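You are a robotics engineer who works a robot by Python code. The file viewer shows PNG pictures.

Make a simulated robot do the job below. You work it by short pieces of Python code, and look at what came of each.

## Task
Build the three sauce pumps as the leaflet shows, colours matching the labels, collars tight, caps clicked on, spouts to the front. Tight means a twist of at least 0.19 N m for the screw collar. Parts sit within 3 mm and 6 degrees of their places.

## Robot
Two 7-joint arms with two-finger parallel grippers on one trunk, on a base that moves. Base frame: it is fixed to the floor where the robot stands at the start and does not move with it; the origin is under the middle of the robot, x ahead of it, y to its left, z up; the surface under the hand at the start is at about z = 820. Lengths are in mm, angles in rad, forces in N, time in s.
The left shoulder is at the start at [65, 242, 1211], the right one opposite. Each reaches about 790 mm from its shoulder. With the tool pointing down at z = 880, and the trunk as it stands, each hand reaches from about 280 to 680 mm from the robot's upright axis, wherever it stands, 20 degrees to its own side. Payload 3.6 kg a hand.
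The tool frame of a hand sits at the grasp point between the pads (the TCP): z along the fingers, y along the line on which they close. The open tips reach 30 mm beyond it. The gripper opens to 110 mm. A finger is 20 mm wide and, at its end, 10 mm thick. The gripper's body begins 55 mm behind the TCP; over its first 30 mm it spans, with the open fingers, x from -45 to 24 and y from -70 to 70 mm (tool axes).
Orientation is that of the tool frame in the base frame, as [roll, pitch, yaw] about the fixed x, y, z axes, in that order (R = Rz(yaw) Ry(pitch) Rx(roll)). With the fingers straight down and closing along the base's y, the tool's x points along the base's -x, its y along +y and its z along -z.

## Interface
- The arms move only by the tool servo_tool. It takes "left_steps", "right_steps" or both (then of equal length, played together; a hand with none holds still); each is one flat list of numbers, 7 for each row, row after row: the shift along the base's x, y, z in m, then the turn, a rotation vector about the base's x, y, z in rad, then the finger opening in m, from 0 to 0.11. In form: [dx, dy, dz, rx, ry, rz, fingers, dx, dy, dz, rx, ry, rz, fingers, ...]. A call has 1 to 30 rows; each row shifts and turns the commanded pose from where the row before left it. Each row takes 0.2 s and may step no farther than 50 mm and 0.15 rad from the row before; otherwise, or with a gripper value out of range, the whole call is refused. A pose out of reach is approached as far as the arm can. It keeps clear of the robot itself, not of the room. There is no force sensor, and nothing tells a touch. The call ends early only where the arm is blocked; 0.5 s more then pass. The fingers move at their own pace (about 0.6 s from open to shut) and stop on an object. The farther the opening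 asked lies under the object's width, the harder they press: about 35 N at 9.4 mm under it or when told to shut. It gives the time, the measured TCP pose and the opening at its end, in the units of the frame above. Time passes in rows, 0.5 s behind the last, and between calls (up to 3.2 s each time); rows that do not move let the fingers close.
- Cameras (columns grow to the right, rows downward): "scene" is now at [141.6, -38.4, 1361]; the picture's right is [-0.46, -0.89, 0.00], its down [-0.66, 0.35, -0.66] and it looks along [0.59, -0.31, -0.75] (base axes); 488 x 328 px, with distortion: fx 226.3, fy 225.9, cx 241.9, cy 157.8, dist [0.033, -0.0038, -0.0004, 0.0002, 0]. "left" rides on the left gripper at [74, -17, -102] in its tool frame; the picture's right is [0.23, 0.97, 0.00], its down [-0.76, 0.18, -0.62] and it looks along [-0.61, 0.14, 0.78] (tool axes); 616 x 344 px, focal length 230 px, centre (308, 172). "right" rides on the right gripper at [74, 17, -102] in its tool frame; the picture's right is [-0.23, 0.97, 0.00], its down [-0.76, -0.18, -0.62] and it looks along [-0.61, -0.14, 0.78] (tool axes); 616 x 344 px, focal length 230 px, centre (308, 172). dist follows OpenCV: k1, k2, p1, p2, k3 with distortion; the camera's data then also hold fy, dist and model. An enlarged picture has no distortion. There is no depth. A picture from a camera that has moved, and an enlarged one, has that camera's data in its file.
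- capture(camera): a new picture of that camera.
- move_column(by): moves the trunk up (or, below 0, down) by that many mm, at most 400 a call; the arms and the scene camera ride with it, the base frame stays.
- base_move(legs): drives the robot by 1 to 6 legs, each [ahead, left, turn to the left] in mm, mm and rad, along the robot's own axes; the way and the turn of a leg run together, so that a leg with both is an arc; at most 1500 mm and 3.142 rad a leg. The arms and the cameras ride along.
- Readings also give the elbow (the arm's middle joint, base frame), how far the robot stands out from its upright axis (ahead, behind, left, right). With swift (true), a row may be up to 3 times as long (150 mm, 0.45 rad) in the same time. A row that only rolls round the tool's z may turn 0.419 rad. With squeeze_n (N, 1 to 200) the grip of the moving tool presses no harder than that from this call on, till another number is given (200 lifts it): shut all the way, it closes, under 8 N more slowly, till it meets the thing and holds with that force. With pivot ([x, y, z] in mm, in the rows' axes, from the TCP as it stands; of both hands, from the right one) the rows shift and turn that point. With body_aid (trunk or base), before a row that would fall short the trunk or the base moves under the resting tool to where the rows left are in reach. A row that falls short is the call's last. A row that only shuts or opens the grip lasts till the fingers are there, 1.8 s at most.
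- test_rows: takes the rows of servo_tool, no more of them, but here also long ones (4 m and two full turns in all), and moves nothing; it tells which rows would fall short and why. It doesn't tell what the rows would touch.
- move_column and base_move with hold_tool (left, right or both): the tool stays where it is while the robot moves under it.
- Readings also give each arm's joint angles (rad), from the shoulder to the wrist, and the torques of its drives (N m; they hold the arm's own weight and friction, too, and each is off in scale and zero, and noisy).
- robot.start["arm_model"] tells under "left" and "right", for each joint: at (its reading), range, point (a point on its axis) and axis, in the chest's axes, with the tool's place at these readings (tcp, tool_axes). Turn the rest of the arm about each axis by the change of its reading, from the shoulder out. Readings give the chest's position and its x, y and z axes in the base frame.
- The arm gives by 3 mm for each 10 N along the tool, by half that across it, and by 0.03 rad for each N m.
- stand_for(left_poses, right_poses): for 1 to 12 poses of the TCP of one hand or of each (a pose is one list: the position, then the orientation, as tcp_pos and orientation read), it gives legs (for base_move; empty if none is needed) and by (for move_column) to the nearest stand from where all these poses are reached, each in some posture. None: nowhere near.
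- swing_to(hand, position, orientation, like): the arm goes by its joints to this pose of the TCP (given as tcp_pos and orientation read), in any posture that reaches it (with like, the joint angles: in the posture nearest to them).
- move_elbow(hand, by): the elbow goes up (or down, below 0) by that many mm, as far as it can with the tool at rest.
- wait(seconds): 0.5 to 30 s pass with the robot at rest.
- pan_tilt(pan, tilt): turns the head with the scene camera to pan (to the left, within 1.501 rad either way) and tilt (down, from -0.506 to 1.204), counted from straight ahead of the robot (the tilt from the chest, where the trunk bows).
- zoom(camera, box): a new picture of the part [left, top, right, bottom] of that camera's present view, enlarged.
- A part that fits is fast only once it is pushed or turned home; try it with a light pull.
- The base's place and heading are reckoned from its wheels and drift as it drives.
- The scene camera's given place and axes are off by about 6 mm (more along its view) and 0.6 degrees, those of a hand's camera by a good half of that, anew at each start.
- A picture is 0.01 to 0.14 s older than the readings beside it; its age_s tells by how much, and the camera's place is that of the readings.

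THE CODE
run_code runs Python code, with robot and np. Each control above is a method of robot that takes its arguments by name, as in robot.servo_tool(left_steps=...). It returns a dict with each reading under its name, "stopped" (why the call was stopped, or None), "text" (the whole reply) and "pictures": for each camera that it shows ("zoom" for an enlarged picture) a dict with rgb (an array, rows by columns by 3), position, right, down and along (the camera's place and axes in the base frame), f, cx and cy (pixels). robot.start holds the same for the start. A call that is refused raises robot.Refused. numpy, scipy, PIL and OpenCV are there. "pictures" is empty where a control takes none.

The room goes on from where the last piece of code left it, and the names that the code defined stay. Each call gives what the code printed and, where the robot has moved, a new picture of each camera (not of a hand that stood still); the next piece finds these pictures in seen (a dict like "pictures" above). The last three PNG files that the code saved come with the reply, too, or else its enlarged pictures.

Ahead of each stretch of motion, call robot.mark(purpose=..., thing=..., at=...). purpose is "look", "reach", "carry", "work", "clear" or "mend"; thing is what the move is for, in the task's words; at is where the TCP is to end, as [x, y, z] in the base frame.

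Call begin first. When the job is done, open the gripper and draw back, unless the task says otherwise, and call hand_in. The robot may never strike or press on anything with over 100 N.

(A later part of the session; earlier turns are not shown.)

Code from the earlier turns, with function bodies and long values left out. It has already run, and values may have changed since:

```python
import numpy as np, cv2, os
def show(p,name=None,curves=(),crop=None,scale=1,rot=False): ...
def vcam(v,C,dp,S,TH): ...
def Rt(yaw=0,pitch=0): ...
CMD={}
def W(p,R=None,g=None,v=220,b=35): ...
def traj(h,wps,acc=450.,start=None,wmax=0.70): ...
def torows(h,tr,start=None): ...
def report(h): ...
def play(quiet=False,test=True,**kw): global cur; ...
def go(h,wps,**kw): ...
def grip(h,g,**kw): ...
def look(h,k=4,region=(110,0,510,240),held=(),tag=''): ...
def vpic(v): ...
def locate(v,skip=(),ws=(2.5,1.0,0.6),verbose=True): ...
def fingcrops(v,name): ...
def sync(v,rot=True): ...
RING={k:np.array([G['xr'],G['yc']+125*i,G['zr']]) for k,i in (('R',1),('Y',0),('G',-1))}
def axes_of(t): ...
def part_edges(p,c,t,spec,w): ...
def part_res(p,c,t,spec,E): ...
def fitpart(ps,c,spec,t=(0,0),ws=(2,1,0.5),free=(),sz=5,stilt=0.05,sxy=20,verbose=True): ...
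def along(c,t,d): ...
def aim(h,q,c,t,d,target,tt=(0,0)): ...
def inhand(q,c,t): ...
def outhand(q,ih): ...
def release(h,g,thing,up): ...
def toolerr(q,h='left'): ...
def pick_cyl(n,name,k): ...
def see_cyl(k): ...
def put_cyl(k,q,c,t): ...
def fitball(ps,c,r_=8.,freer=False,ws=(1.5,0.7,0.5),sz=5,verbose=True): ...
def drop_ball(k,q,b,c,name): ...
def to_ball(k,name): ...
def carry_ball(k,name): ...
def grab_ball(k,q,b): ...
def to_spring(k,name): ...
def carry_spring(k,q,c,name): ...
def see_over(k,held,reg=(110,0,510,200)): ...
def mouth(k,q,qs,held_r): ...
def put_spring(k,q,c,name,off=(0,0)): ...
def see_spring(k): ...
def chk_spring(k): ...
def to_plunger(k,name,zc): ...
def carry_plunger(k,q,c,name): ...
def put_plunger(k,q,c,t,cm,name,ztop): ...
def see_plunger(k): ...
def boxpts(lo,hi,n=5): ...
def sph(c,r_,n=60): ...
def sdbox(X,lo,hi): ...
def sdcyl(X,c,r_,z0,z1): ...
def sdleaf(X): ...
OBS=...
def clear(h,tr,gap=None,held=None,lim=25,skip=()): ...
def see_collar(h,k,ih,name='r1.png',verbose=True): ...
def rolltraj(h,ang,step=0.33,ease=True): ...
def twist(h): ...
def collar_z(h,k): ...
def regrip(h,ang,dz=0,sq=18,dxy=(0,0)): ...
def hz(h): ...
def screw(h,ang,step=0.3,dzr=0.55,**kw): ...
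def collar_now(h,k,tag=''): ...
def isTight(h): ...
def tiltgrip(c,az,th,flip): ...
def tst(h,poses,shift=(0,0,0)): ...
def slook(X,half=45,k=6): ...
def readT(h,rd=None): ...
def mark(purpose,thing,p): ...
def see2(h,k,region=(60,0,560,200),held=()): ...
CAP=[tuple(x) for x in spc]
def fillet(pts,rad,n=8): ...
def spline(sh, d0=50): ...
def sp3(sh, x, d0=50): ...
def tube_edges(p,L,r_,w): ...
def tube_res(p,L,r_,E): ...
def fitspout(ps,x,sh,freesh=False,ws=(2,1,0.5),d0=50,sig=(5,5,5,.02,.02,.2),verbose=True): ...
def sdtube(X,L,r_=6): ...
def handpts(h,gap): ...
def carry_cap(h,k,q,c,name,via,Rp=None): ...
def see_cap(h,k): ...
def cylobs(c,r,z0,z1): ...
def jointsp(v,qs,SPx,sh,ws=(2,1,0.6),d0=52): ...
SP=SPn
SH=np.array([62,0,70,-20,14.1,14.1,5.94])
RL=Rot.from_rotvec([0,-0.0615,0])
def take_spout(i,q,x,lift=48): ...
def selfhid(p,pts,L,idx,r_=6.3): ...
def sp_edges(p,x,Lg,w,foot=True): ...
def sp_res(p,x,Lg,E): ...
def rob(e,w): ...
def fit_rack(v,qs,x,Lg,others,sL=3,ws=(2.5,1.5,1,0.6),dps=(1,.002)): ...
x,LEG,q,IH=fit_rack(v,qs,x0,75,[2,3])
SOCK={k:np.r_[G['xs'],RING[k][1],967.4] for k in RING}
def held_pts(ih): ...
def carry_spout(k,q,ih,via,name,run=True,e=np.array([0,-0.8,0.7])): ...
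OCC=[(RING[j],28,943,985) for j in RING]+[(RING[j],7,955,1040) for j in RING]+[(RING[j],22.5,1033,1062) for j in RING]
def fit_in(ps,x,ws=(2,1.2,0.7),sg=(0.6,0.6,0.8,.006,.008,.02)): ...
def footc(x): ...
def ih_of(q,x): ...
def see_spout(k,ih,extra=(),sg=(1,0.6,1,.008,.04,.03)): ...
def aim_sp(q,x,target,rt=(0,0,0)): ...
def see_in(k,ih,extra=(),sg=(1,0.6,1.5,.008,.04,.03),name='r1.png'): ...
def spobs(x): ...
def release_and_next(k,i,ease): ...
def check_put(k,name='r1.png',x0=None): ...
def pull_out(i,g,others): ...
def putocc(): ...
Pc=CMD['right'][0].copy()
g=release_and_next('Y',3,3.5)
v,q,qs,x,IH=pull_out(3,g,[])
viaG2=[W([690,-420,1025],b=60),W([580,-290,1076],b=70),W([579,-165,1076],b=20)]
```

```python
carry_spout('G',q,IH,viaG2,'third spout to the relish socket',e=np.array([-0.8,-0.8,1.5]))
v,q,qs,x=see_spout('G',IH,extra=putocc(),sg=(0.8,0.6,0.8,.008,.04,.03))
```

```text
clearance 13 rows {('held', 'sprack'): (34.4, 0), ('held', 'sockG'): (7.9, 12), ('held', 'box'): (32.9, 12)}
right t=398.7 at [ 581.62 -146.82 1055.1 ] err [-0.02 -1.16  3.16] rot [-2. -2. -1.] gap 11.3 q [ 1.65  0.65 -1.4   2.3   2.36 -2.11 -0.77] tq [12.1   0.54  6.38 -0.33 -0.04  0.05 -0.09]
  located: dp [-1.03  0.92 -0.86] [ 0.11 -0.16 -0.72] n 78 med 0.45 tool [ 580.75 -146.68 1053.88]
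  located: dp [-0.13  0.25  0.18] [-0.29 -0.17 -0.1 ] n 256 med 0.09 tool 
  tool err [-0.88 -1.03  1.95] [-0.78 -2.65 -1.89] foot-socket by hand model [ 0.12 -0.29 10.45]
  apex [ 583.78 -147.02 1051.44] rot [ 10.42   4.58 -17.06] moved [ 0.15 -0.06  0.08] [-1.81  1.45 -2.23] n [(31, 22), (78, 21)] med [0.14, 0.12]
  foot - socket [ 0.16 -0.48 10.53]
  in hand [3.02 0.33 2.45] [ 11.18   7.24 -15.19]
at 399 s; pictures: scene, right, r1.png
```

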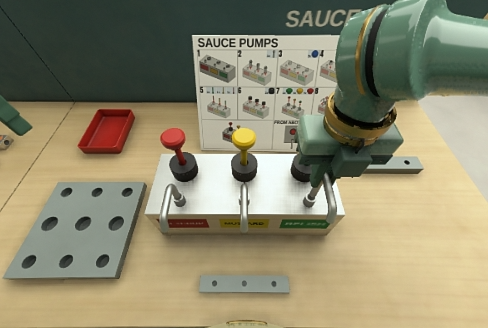

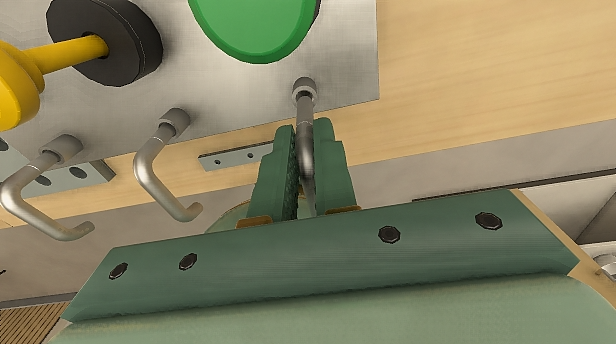

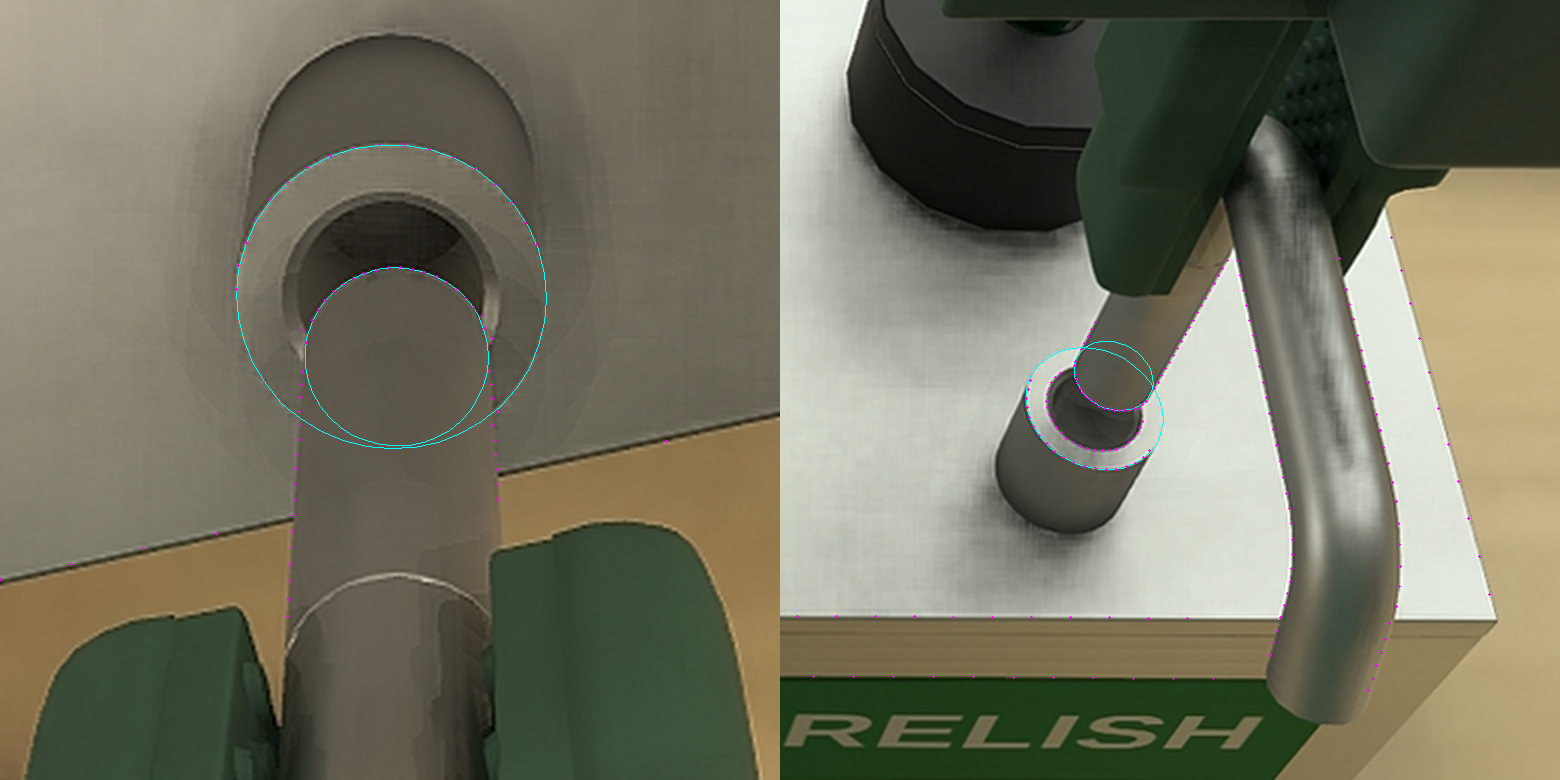

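```python
IH=ih_of(q,x)
P,R=aim_sp(q,x,SOCK['G']+[-0.6,-0.1,2.5]); print(P-CMD['right'][0])
mark('carry','third spout into the relish socket',SOCK['G']+[-3,0,54])
go('right',[W(P,R,v=25)])
v,q,qs,x=see_spout('G',IH,extra=putocc(),sg=(0.3,0.3,0.3,.004,.004,.01))
```

```text
[-1.11  1.13 -8.05]
right t=399.5 at [ 579.15 -144.61 1045.4 ] err [-1.37 -0.08  1.51] rot [1. 3. 0.] gap 11.3 q [ 1.63  0.64 -1.41  2.3   2.34 -2.11 -0.78] tq [12.01 -0.1   6.49 -0.19 -0.03 -0.03 -0.11]
  located: dp [ 0.26  0.42 -0.2 ] [-0.03 -0.73 -0.77] n 75 med 0.60 tool [ 579.87 -144.93 1045.5 ]
  located: dp [-0.09  0.18  0.12] [-0.29 -0.15 -0.01] n 246 med 0.10 tool 
  tool err [-0.65 -0.4   1.61] [ 0.74  2.5  -0.76] foot-socket by hand model [-0.76  0.64  2.14]
  apex [ 582.97 -145.25 1043.26] rot [1.3  5.34 2.29] moved [ 0.06 -0.01  0.21] [-0.17  0.15  1.19] n [(27, 22), (68, 15)] med [0.09, 0.13]
  foot - socket [-0.71  0.62  2.35]
  in hand [3.08 0.34 2.24] [ 11.     7.39 -14.  ]
at 400 s; pictures: scene, right, r1.png
```

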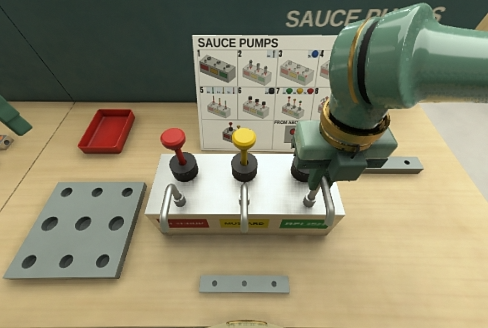

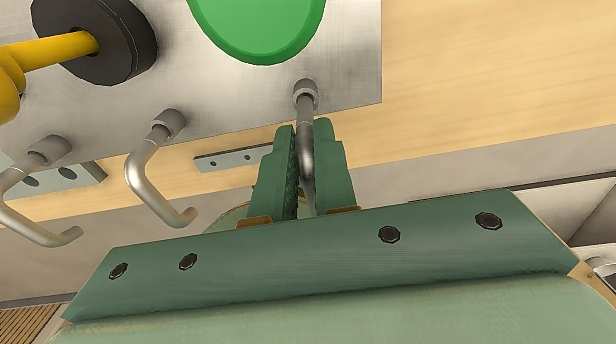

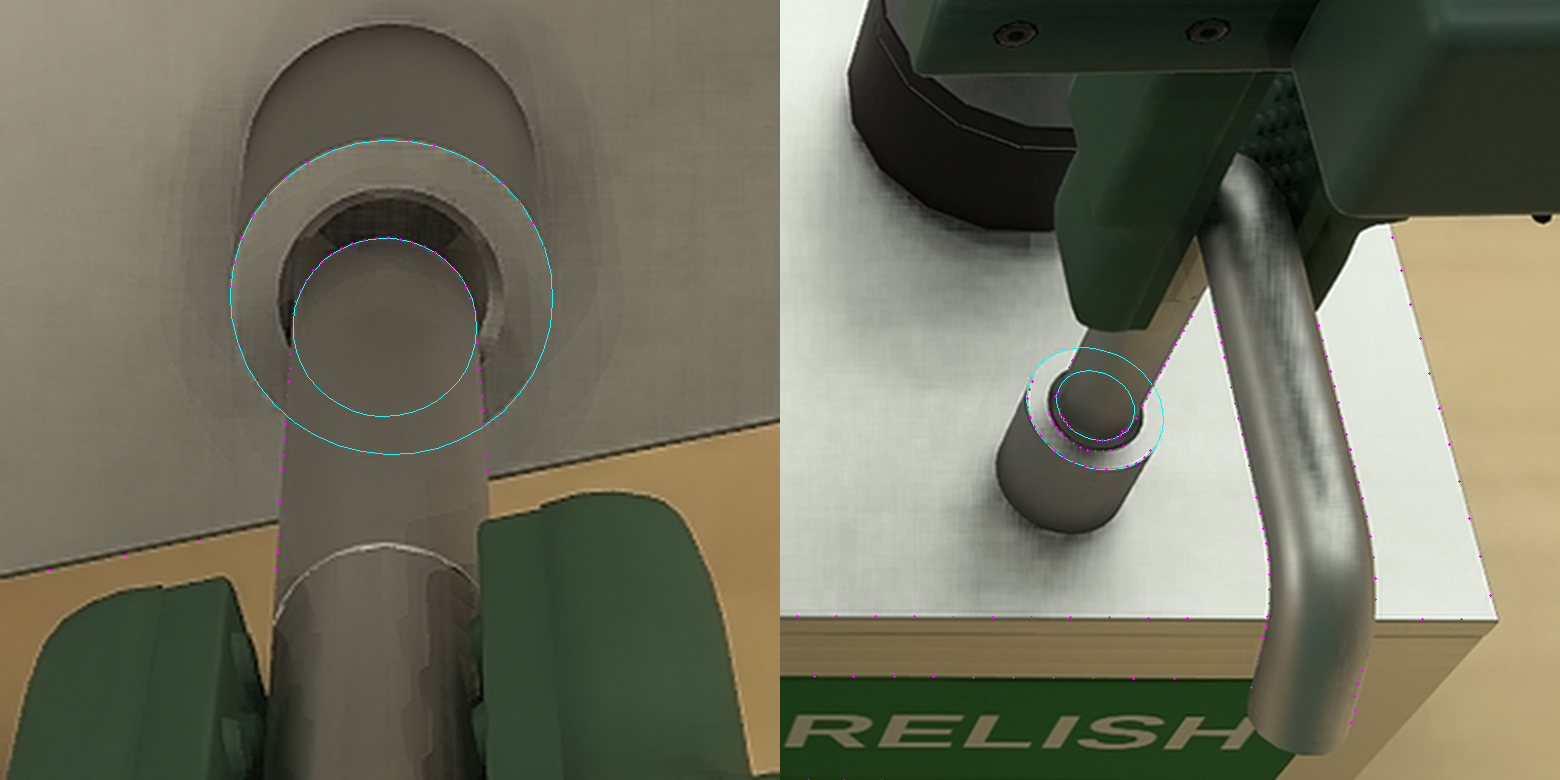

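```python
IH=ih_of(q,x); Pc=CMD['right'][0].copy()
go('right',[W(Pc+[0.7,-0.55,-1.2],v=10,b=0.6),W(Pc+[0.7,-0.55,-11.5],v=18)])
v,q,qs,x=see_in('G',IH,extra=putocc(),sg=(0.5,0.5,0.8,.008,.02,.03))
```

```text
right t=400.6 at [ 580.68 -146.67 1033.1 ] err [-0.54 -1.59  0.71] rot [3. 3. 0.] gap 11.3 q [ 1.59  0.65 -1.41  2.3   2.29 -2.11 -0.79] tq [12.01  1.19  6.13  0.11 -0.03  0.03 -0.04]
  located: dp [-0.89  0.65  0.15] [-0.19 -0.47 -0.94] n 70 med 0.56 tool [ 580.19 -145.68 1033.66]
  located: dp [-0.13  0.23  0.15] [-0.35 -0.17 -0.02] n 250 med 0.10 tool 
  tool err [-1.03 -0.6   1.27] [ 1.04  2.41 -0.09] foot-socket by hand model [-0.38 -0.1  -9.49]
  apex [ 583.26 -145.96 1031.45] rot [1.42 6.75 3.28] moved [-0.03  0.03  0.03] [-0.18  1.51  0.33] n [(22, 0), (60, 0)] med [0.14, 0.11]
  foot - socket [-0.52 -0.09 -9.46]
  in hand [3.05 0.31 2.22] [ 10.84   8.9  -13.67]
at 401 s; pictures: scene, right, r1.png
```

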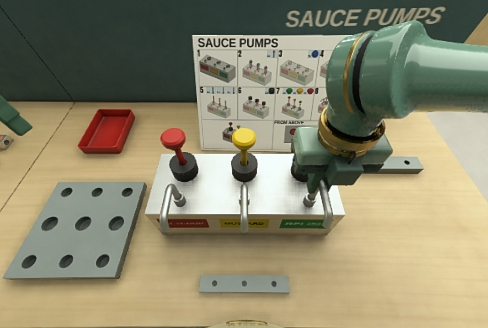

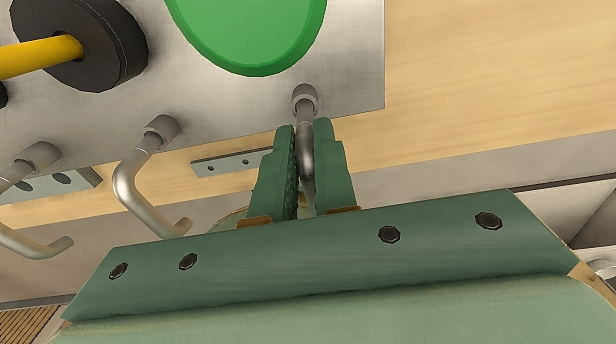

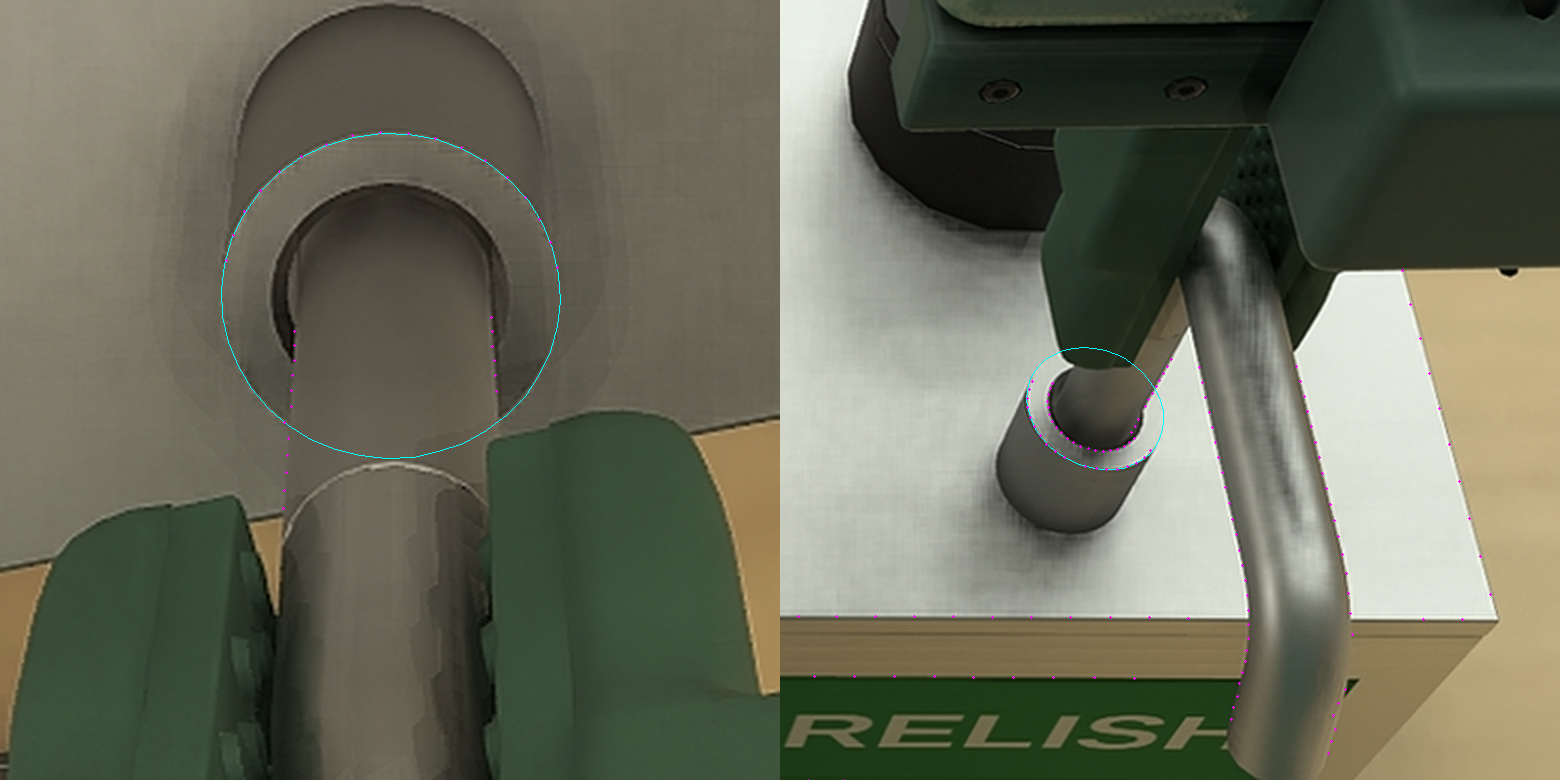

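```python
Pc=CMD['right'][0].copy()
mark('work','push the third spout home',SOCK['G']+[-3,0,54])
go('right',[W(Pc+[0.3,0,-18.5],v=22)])
v,q,qs,x=see_in('G',IH,extra=putocc(),sg=(0.5,0.5,0.8,.008,.02,.03))
```

```text
right t=401.8 at [ 580.71 -144.7  1020.9 ] err [-0.81  0.38  7.01] rot [1. 1. 0.] gap 11.3 q [ 1.55  0.65 -1.42  2.3   2.24 -2.1  -0.8 ] tq [ 8.29  0.14  2.6  -0.67 -0.37  0.06 -0.09]
  located: dp [-0.6  -0.16 -0.56] [-0.24 -0.95 -0.31] n 67 med 0.78 tool [ 580.64 -145.78 1020.21]
  located: dp [-0.1   0.21  0.13] [-0.23 -0.09 -0.06] n 238 med 0.09 tool 
  tool err [-0.88 -0.71  6.31] [ 0.68 -0.2  -0.51] foot-socket by hand model [  0.26  -0.24 -22.93]
  apex [ 583.56 -146.04 1017.95] rot [1.42 4.15 4.2 ] moved [-0.17  0.06 -0.03] [0.18 1.52 1.66] n [(10, 0), (51, 0)] med [0.1, 0.11]
  foot - socket [ -0.02  -0.17 -22.96]
  in hand [2.91 0.28 2.27] [ 11.2    8.9  -12.34]
at 402 s; pictures: scene, right, r1.png
```

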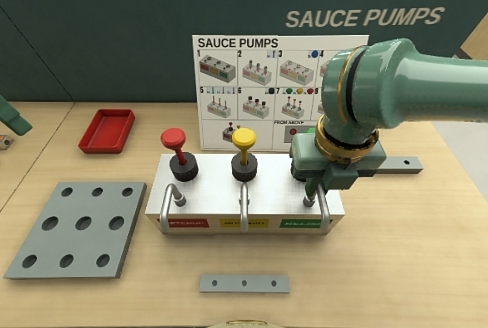

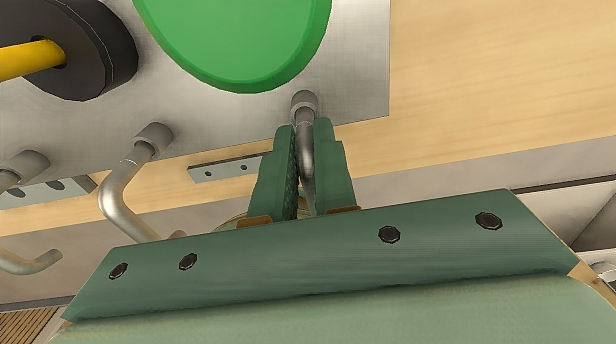

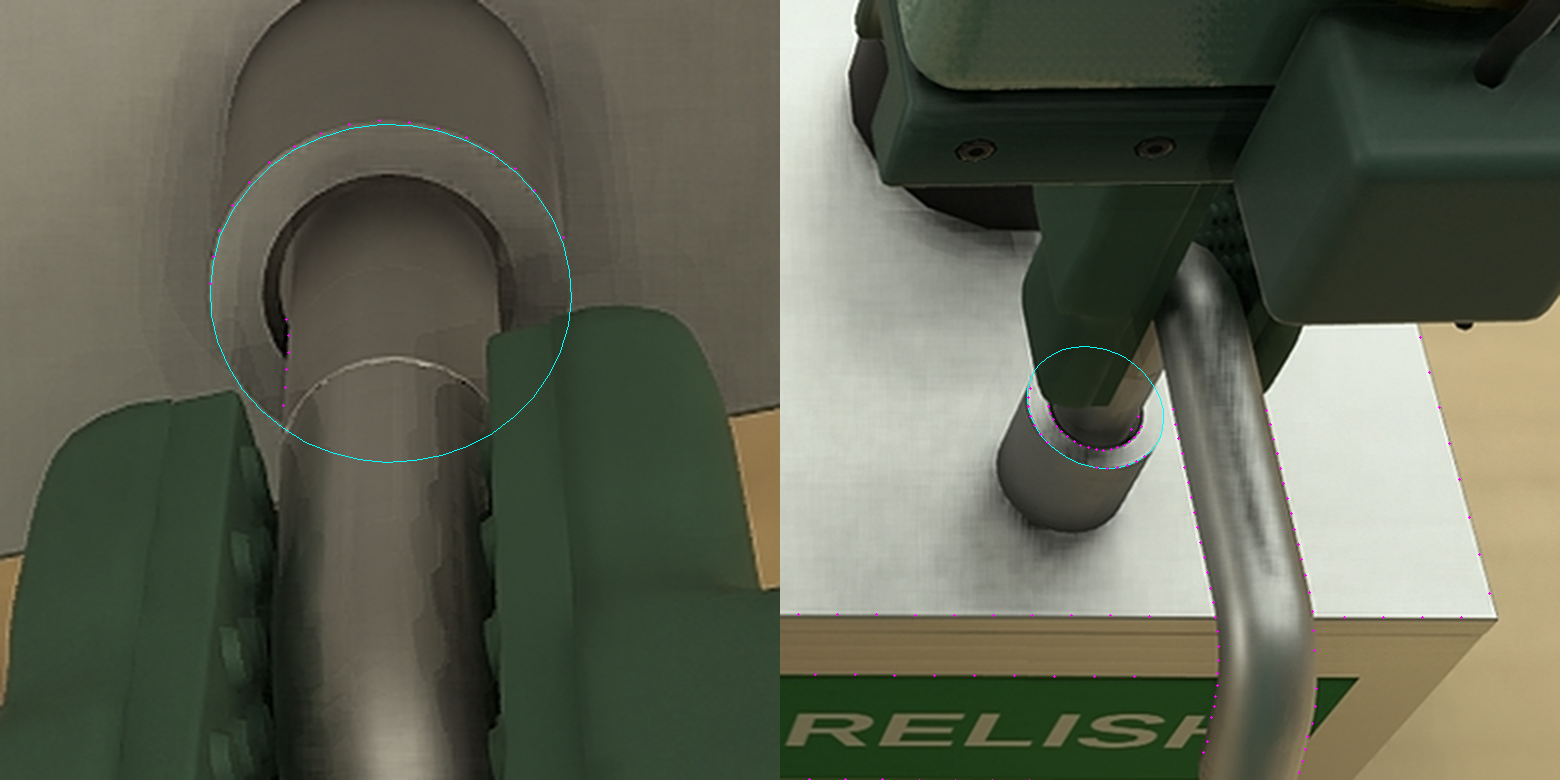

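```python
h='right'; P1=CMD[h][0]+[0,0,4.0]; PE=np.array([620,-340,1130.])
OBS['putG']=spobs(np.r_[SOCK['G']+[0,0,51],0,0,0])
mark('clear','third spout in its socket',PE)
go(h,[W(P1,v=40)],quiet=True); grip(h,0.04,quiet=True)
tr=traj(h,[W(P1+[0,0,70],b=25),W(PE,g=0.062)]); clear(h,tr,lim=25); play(right=tr)
PUT=['R','Y','G']
vs=slook([620,-20,990],(135,85)); vs['occ']=OCC+putocc(); qs=locate(vs,skip=['ri','ro'])
vr=look('right',region=(0,0,420,230),tag='final'); vr['occ']=vs['occ']; qr=locate(vr,skip=['ri','ro','si'])
show({**qs,'dots':[]},'r1.png'); show({**qr,'dots':[]},'r2.png')
FIN={}
for k in 'RYG':
    print(k); qs['occ']=[(SOCK[k],11,940,968.5)]; qr['occ']=OCC+[(SOCK[k],11,940,968.5)]
    x=fit_in([qs,qr],np.r_[SOCK[k]+[-2,0,51],0,-0.03,0],ws=(3,2,1.2,0.7,0.5),sg=(1.5,1,2,.03,.04,.06)); print('  foot - socket',sp3(SH,x,LEG)[0]-SOCK[k],'deg',np.degrees(x[3:])); FIN[k]=x
    qs['occ']=[]; qr['occ']=[]
    cc,tt,_=fitpart([qs,qr],np.r_[RING[k][:2]+[0.5,0],1060],CAP,stilt=0.02,sz=3,sxy=1,ws=(2.5,1.5,1,0.6))
```

```text
clearance 9 rows {('fing', 'putG'): (13.5, 0)}
right t=405.1 at [ 620.59 -340.07 1131.8 ] err [ 0.59 -0.07  1.8 ] rot [ 2. -6.  1.] gap 62.1 q [ 1.78  1.22 -1.27  2.15  2.7  -2.38 -1.29] tq [10.   -0.93  6.   -0.84 -0.06 -0.07 -0.01]
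  located: dp [-0.09  0.29  0.11] [-0.36 -0.07 -0.14] n 278 med 0.10 tool 
  located: dp [-0.97  0.51 -0.62] [-0.41  0.35  0.08] n 101 med 0.11 tool [ 620.17 -340.21 1131.39]
R
  apex [ 581.13  104.43 1017.98] rot [ -1.28 -35.5   -0.51] moved [-0.15  0.2  -0.42] [-1.28 -5.5  -0.51] n [(98, 0), (34, 4)] med [0.12, 0.15]
  foot - socket [  0.46   0.1  -22.88] deg [-0.07 -2.03 -0.03]
  part top [ 653.51  104.49 1060.12] tilt [-7.65  9.91] free [] n [[72, 26, 16], [0, 0, 0]] med [0.23, 0.0] sd [0.66 0.32 0.77 8.35 7.32]
Y
  apex [ 581.17  -20.73 1018.36] rot [ -9.28 -42.22   2.89] moved [-0.11  0.04 -0.04] [ -9.28 -12.22   2.89] n [(75, 0), (110, 5)] med [0.18, 0.08]
  foot - socket [  0.99  -0.64 -22.48] deg [-0.53 -2.42  0.17]
  part top [ 653.37  -20.2  1060.  ] tilt [ 2.65 10.95] free [] n [[67, 28, 16], [0, 0, 0]] med [0.2, 0.0] sd [0.66 0.09 0.79 9.19 8.19]
G
  apex [ 581.16 -145.76 1018.52] rot [-10.05 -43.34  12.52] moved [-0.12  0.01  0.12] [-10.05 -13.34  12.52] n [(99, 0), (100, 0)] med [0.13, 0.16]
  foot - socket [  1.07  -0.71 -22.32] deg [-0.58 -2.48  0.72]
  part top [ 653.94 -145.73 1059.94] tilt [-12.66   5.68] free [] n [[71, 22, 19], [63, 35, 20]] med [0.35, 0.49] sd [0.06 0.07 0.07 4.52 4.65]
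at 405 s; pictures: scene, right, r1.png, r2.png
```

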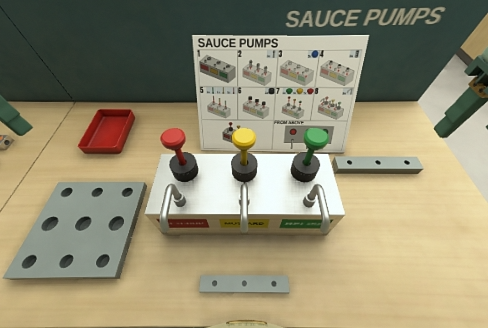

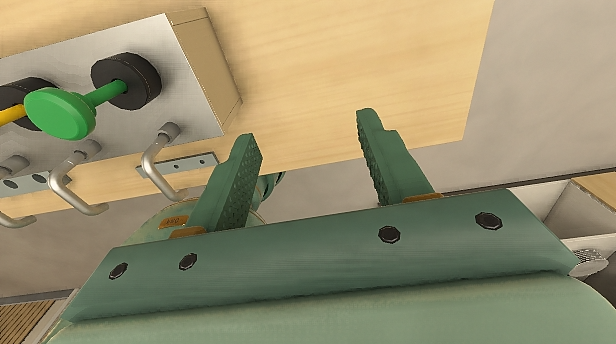

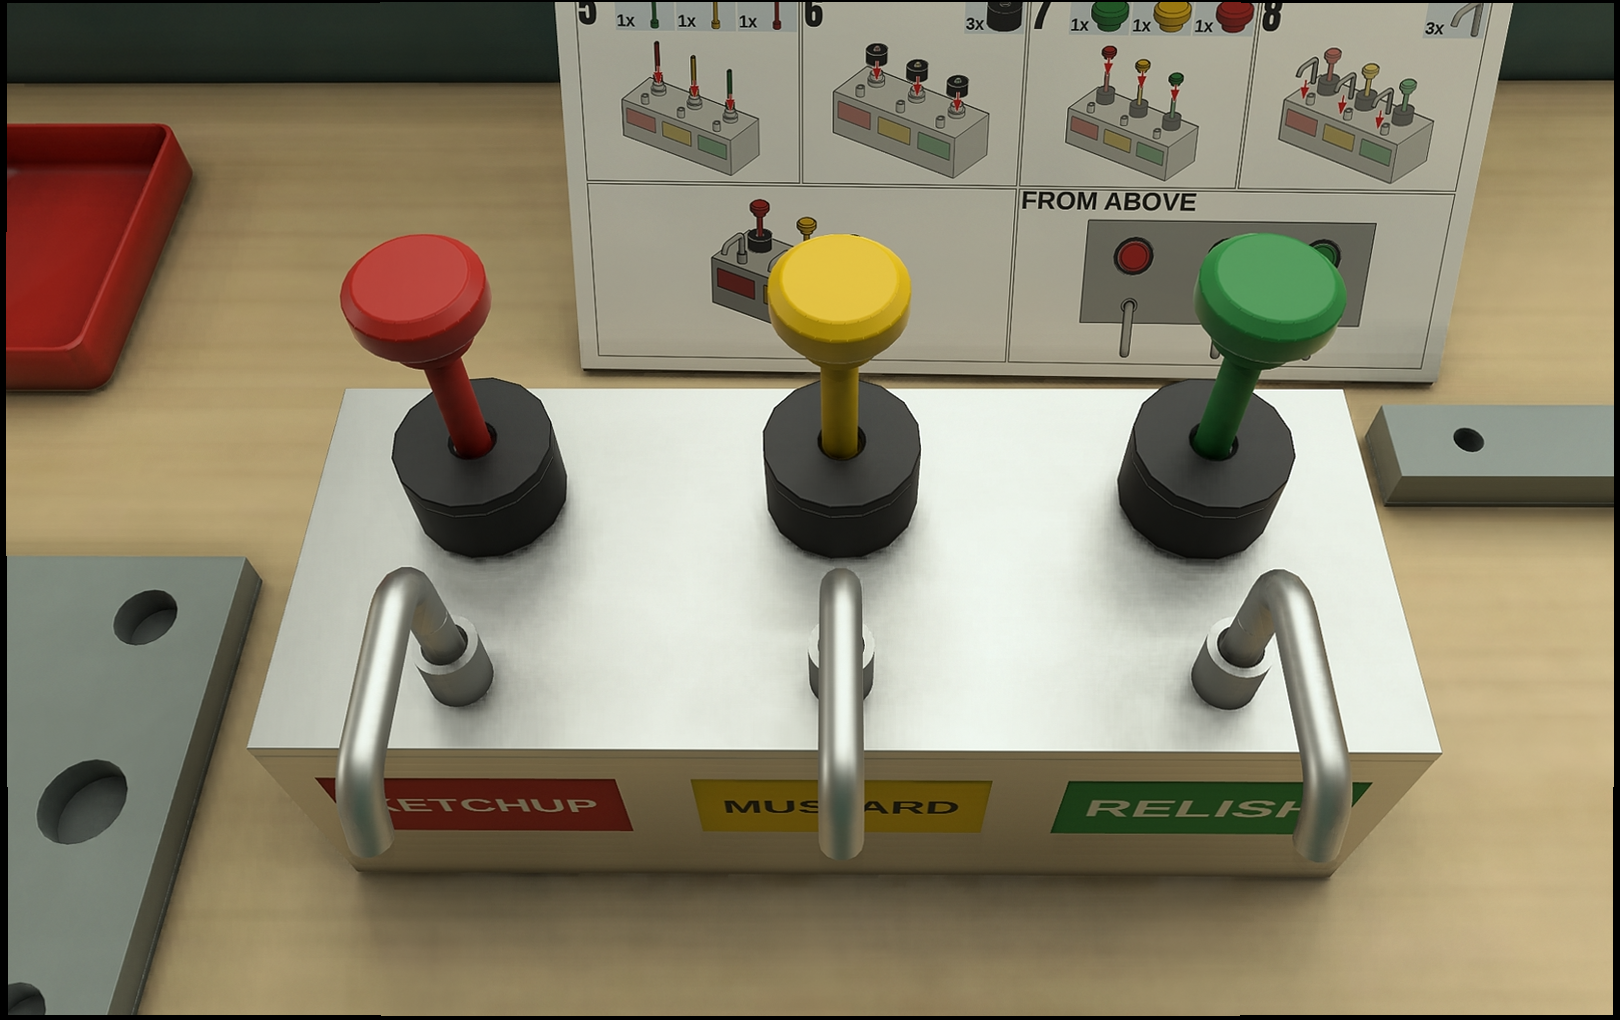

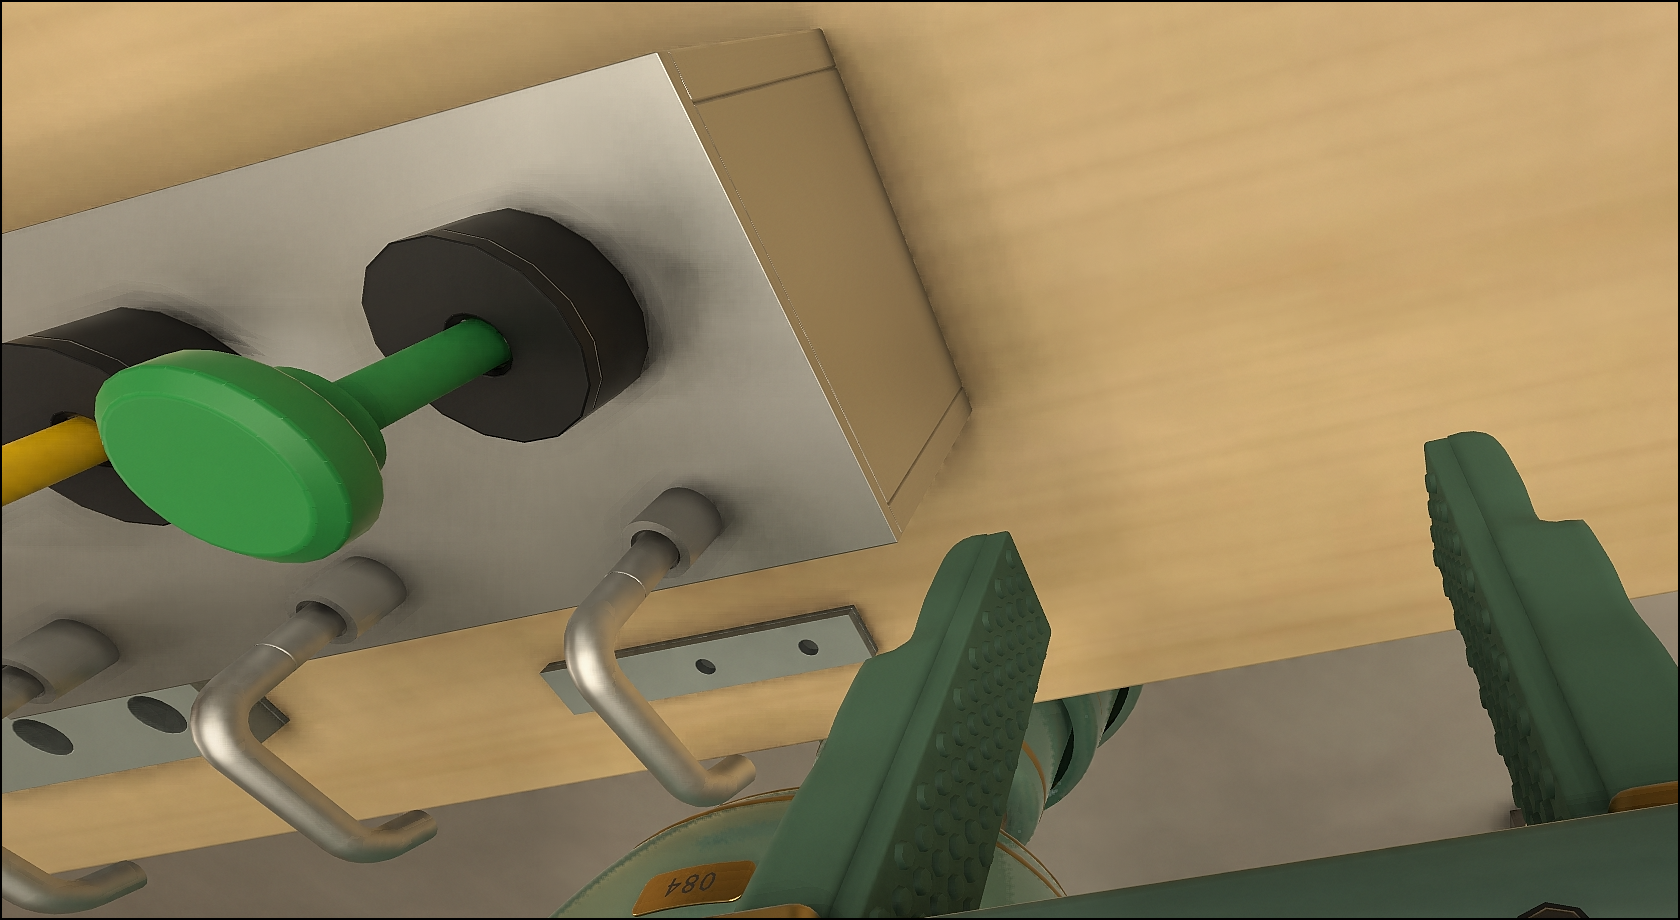

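Request:
hand_in()

```text
Handed in.
```

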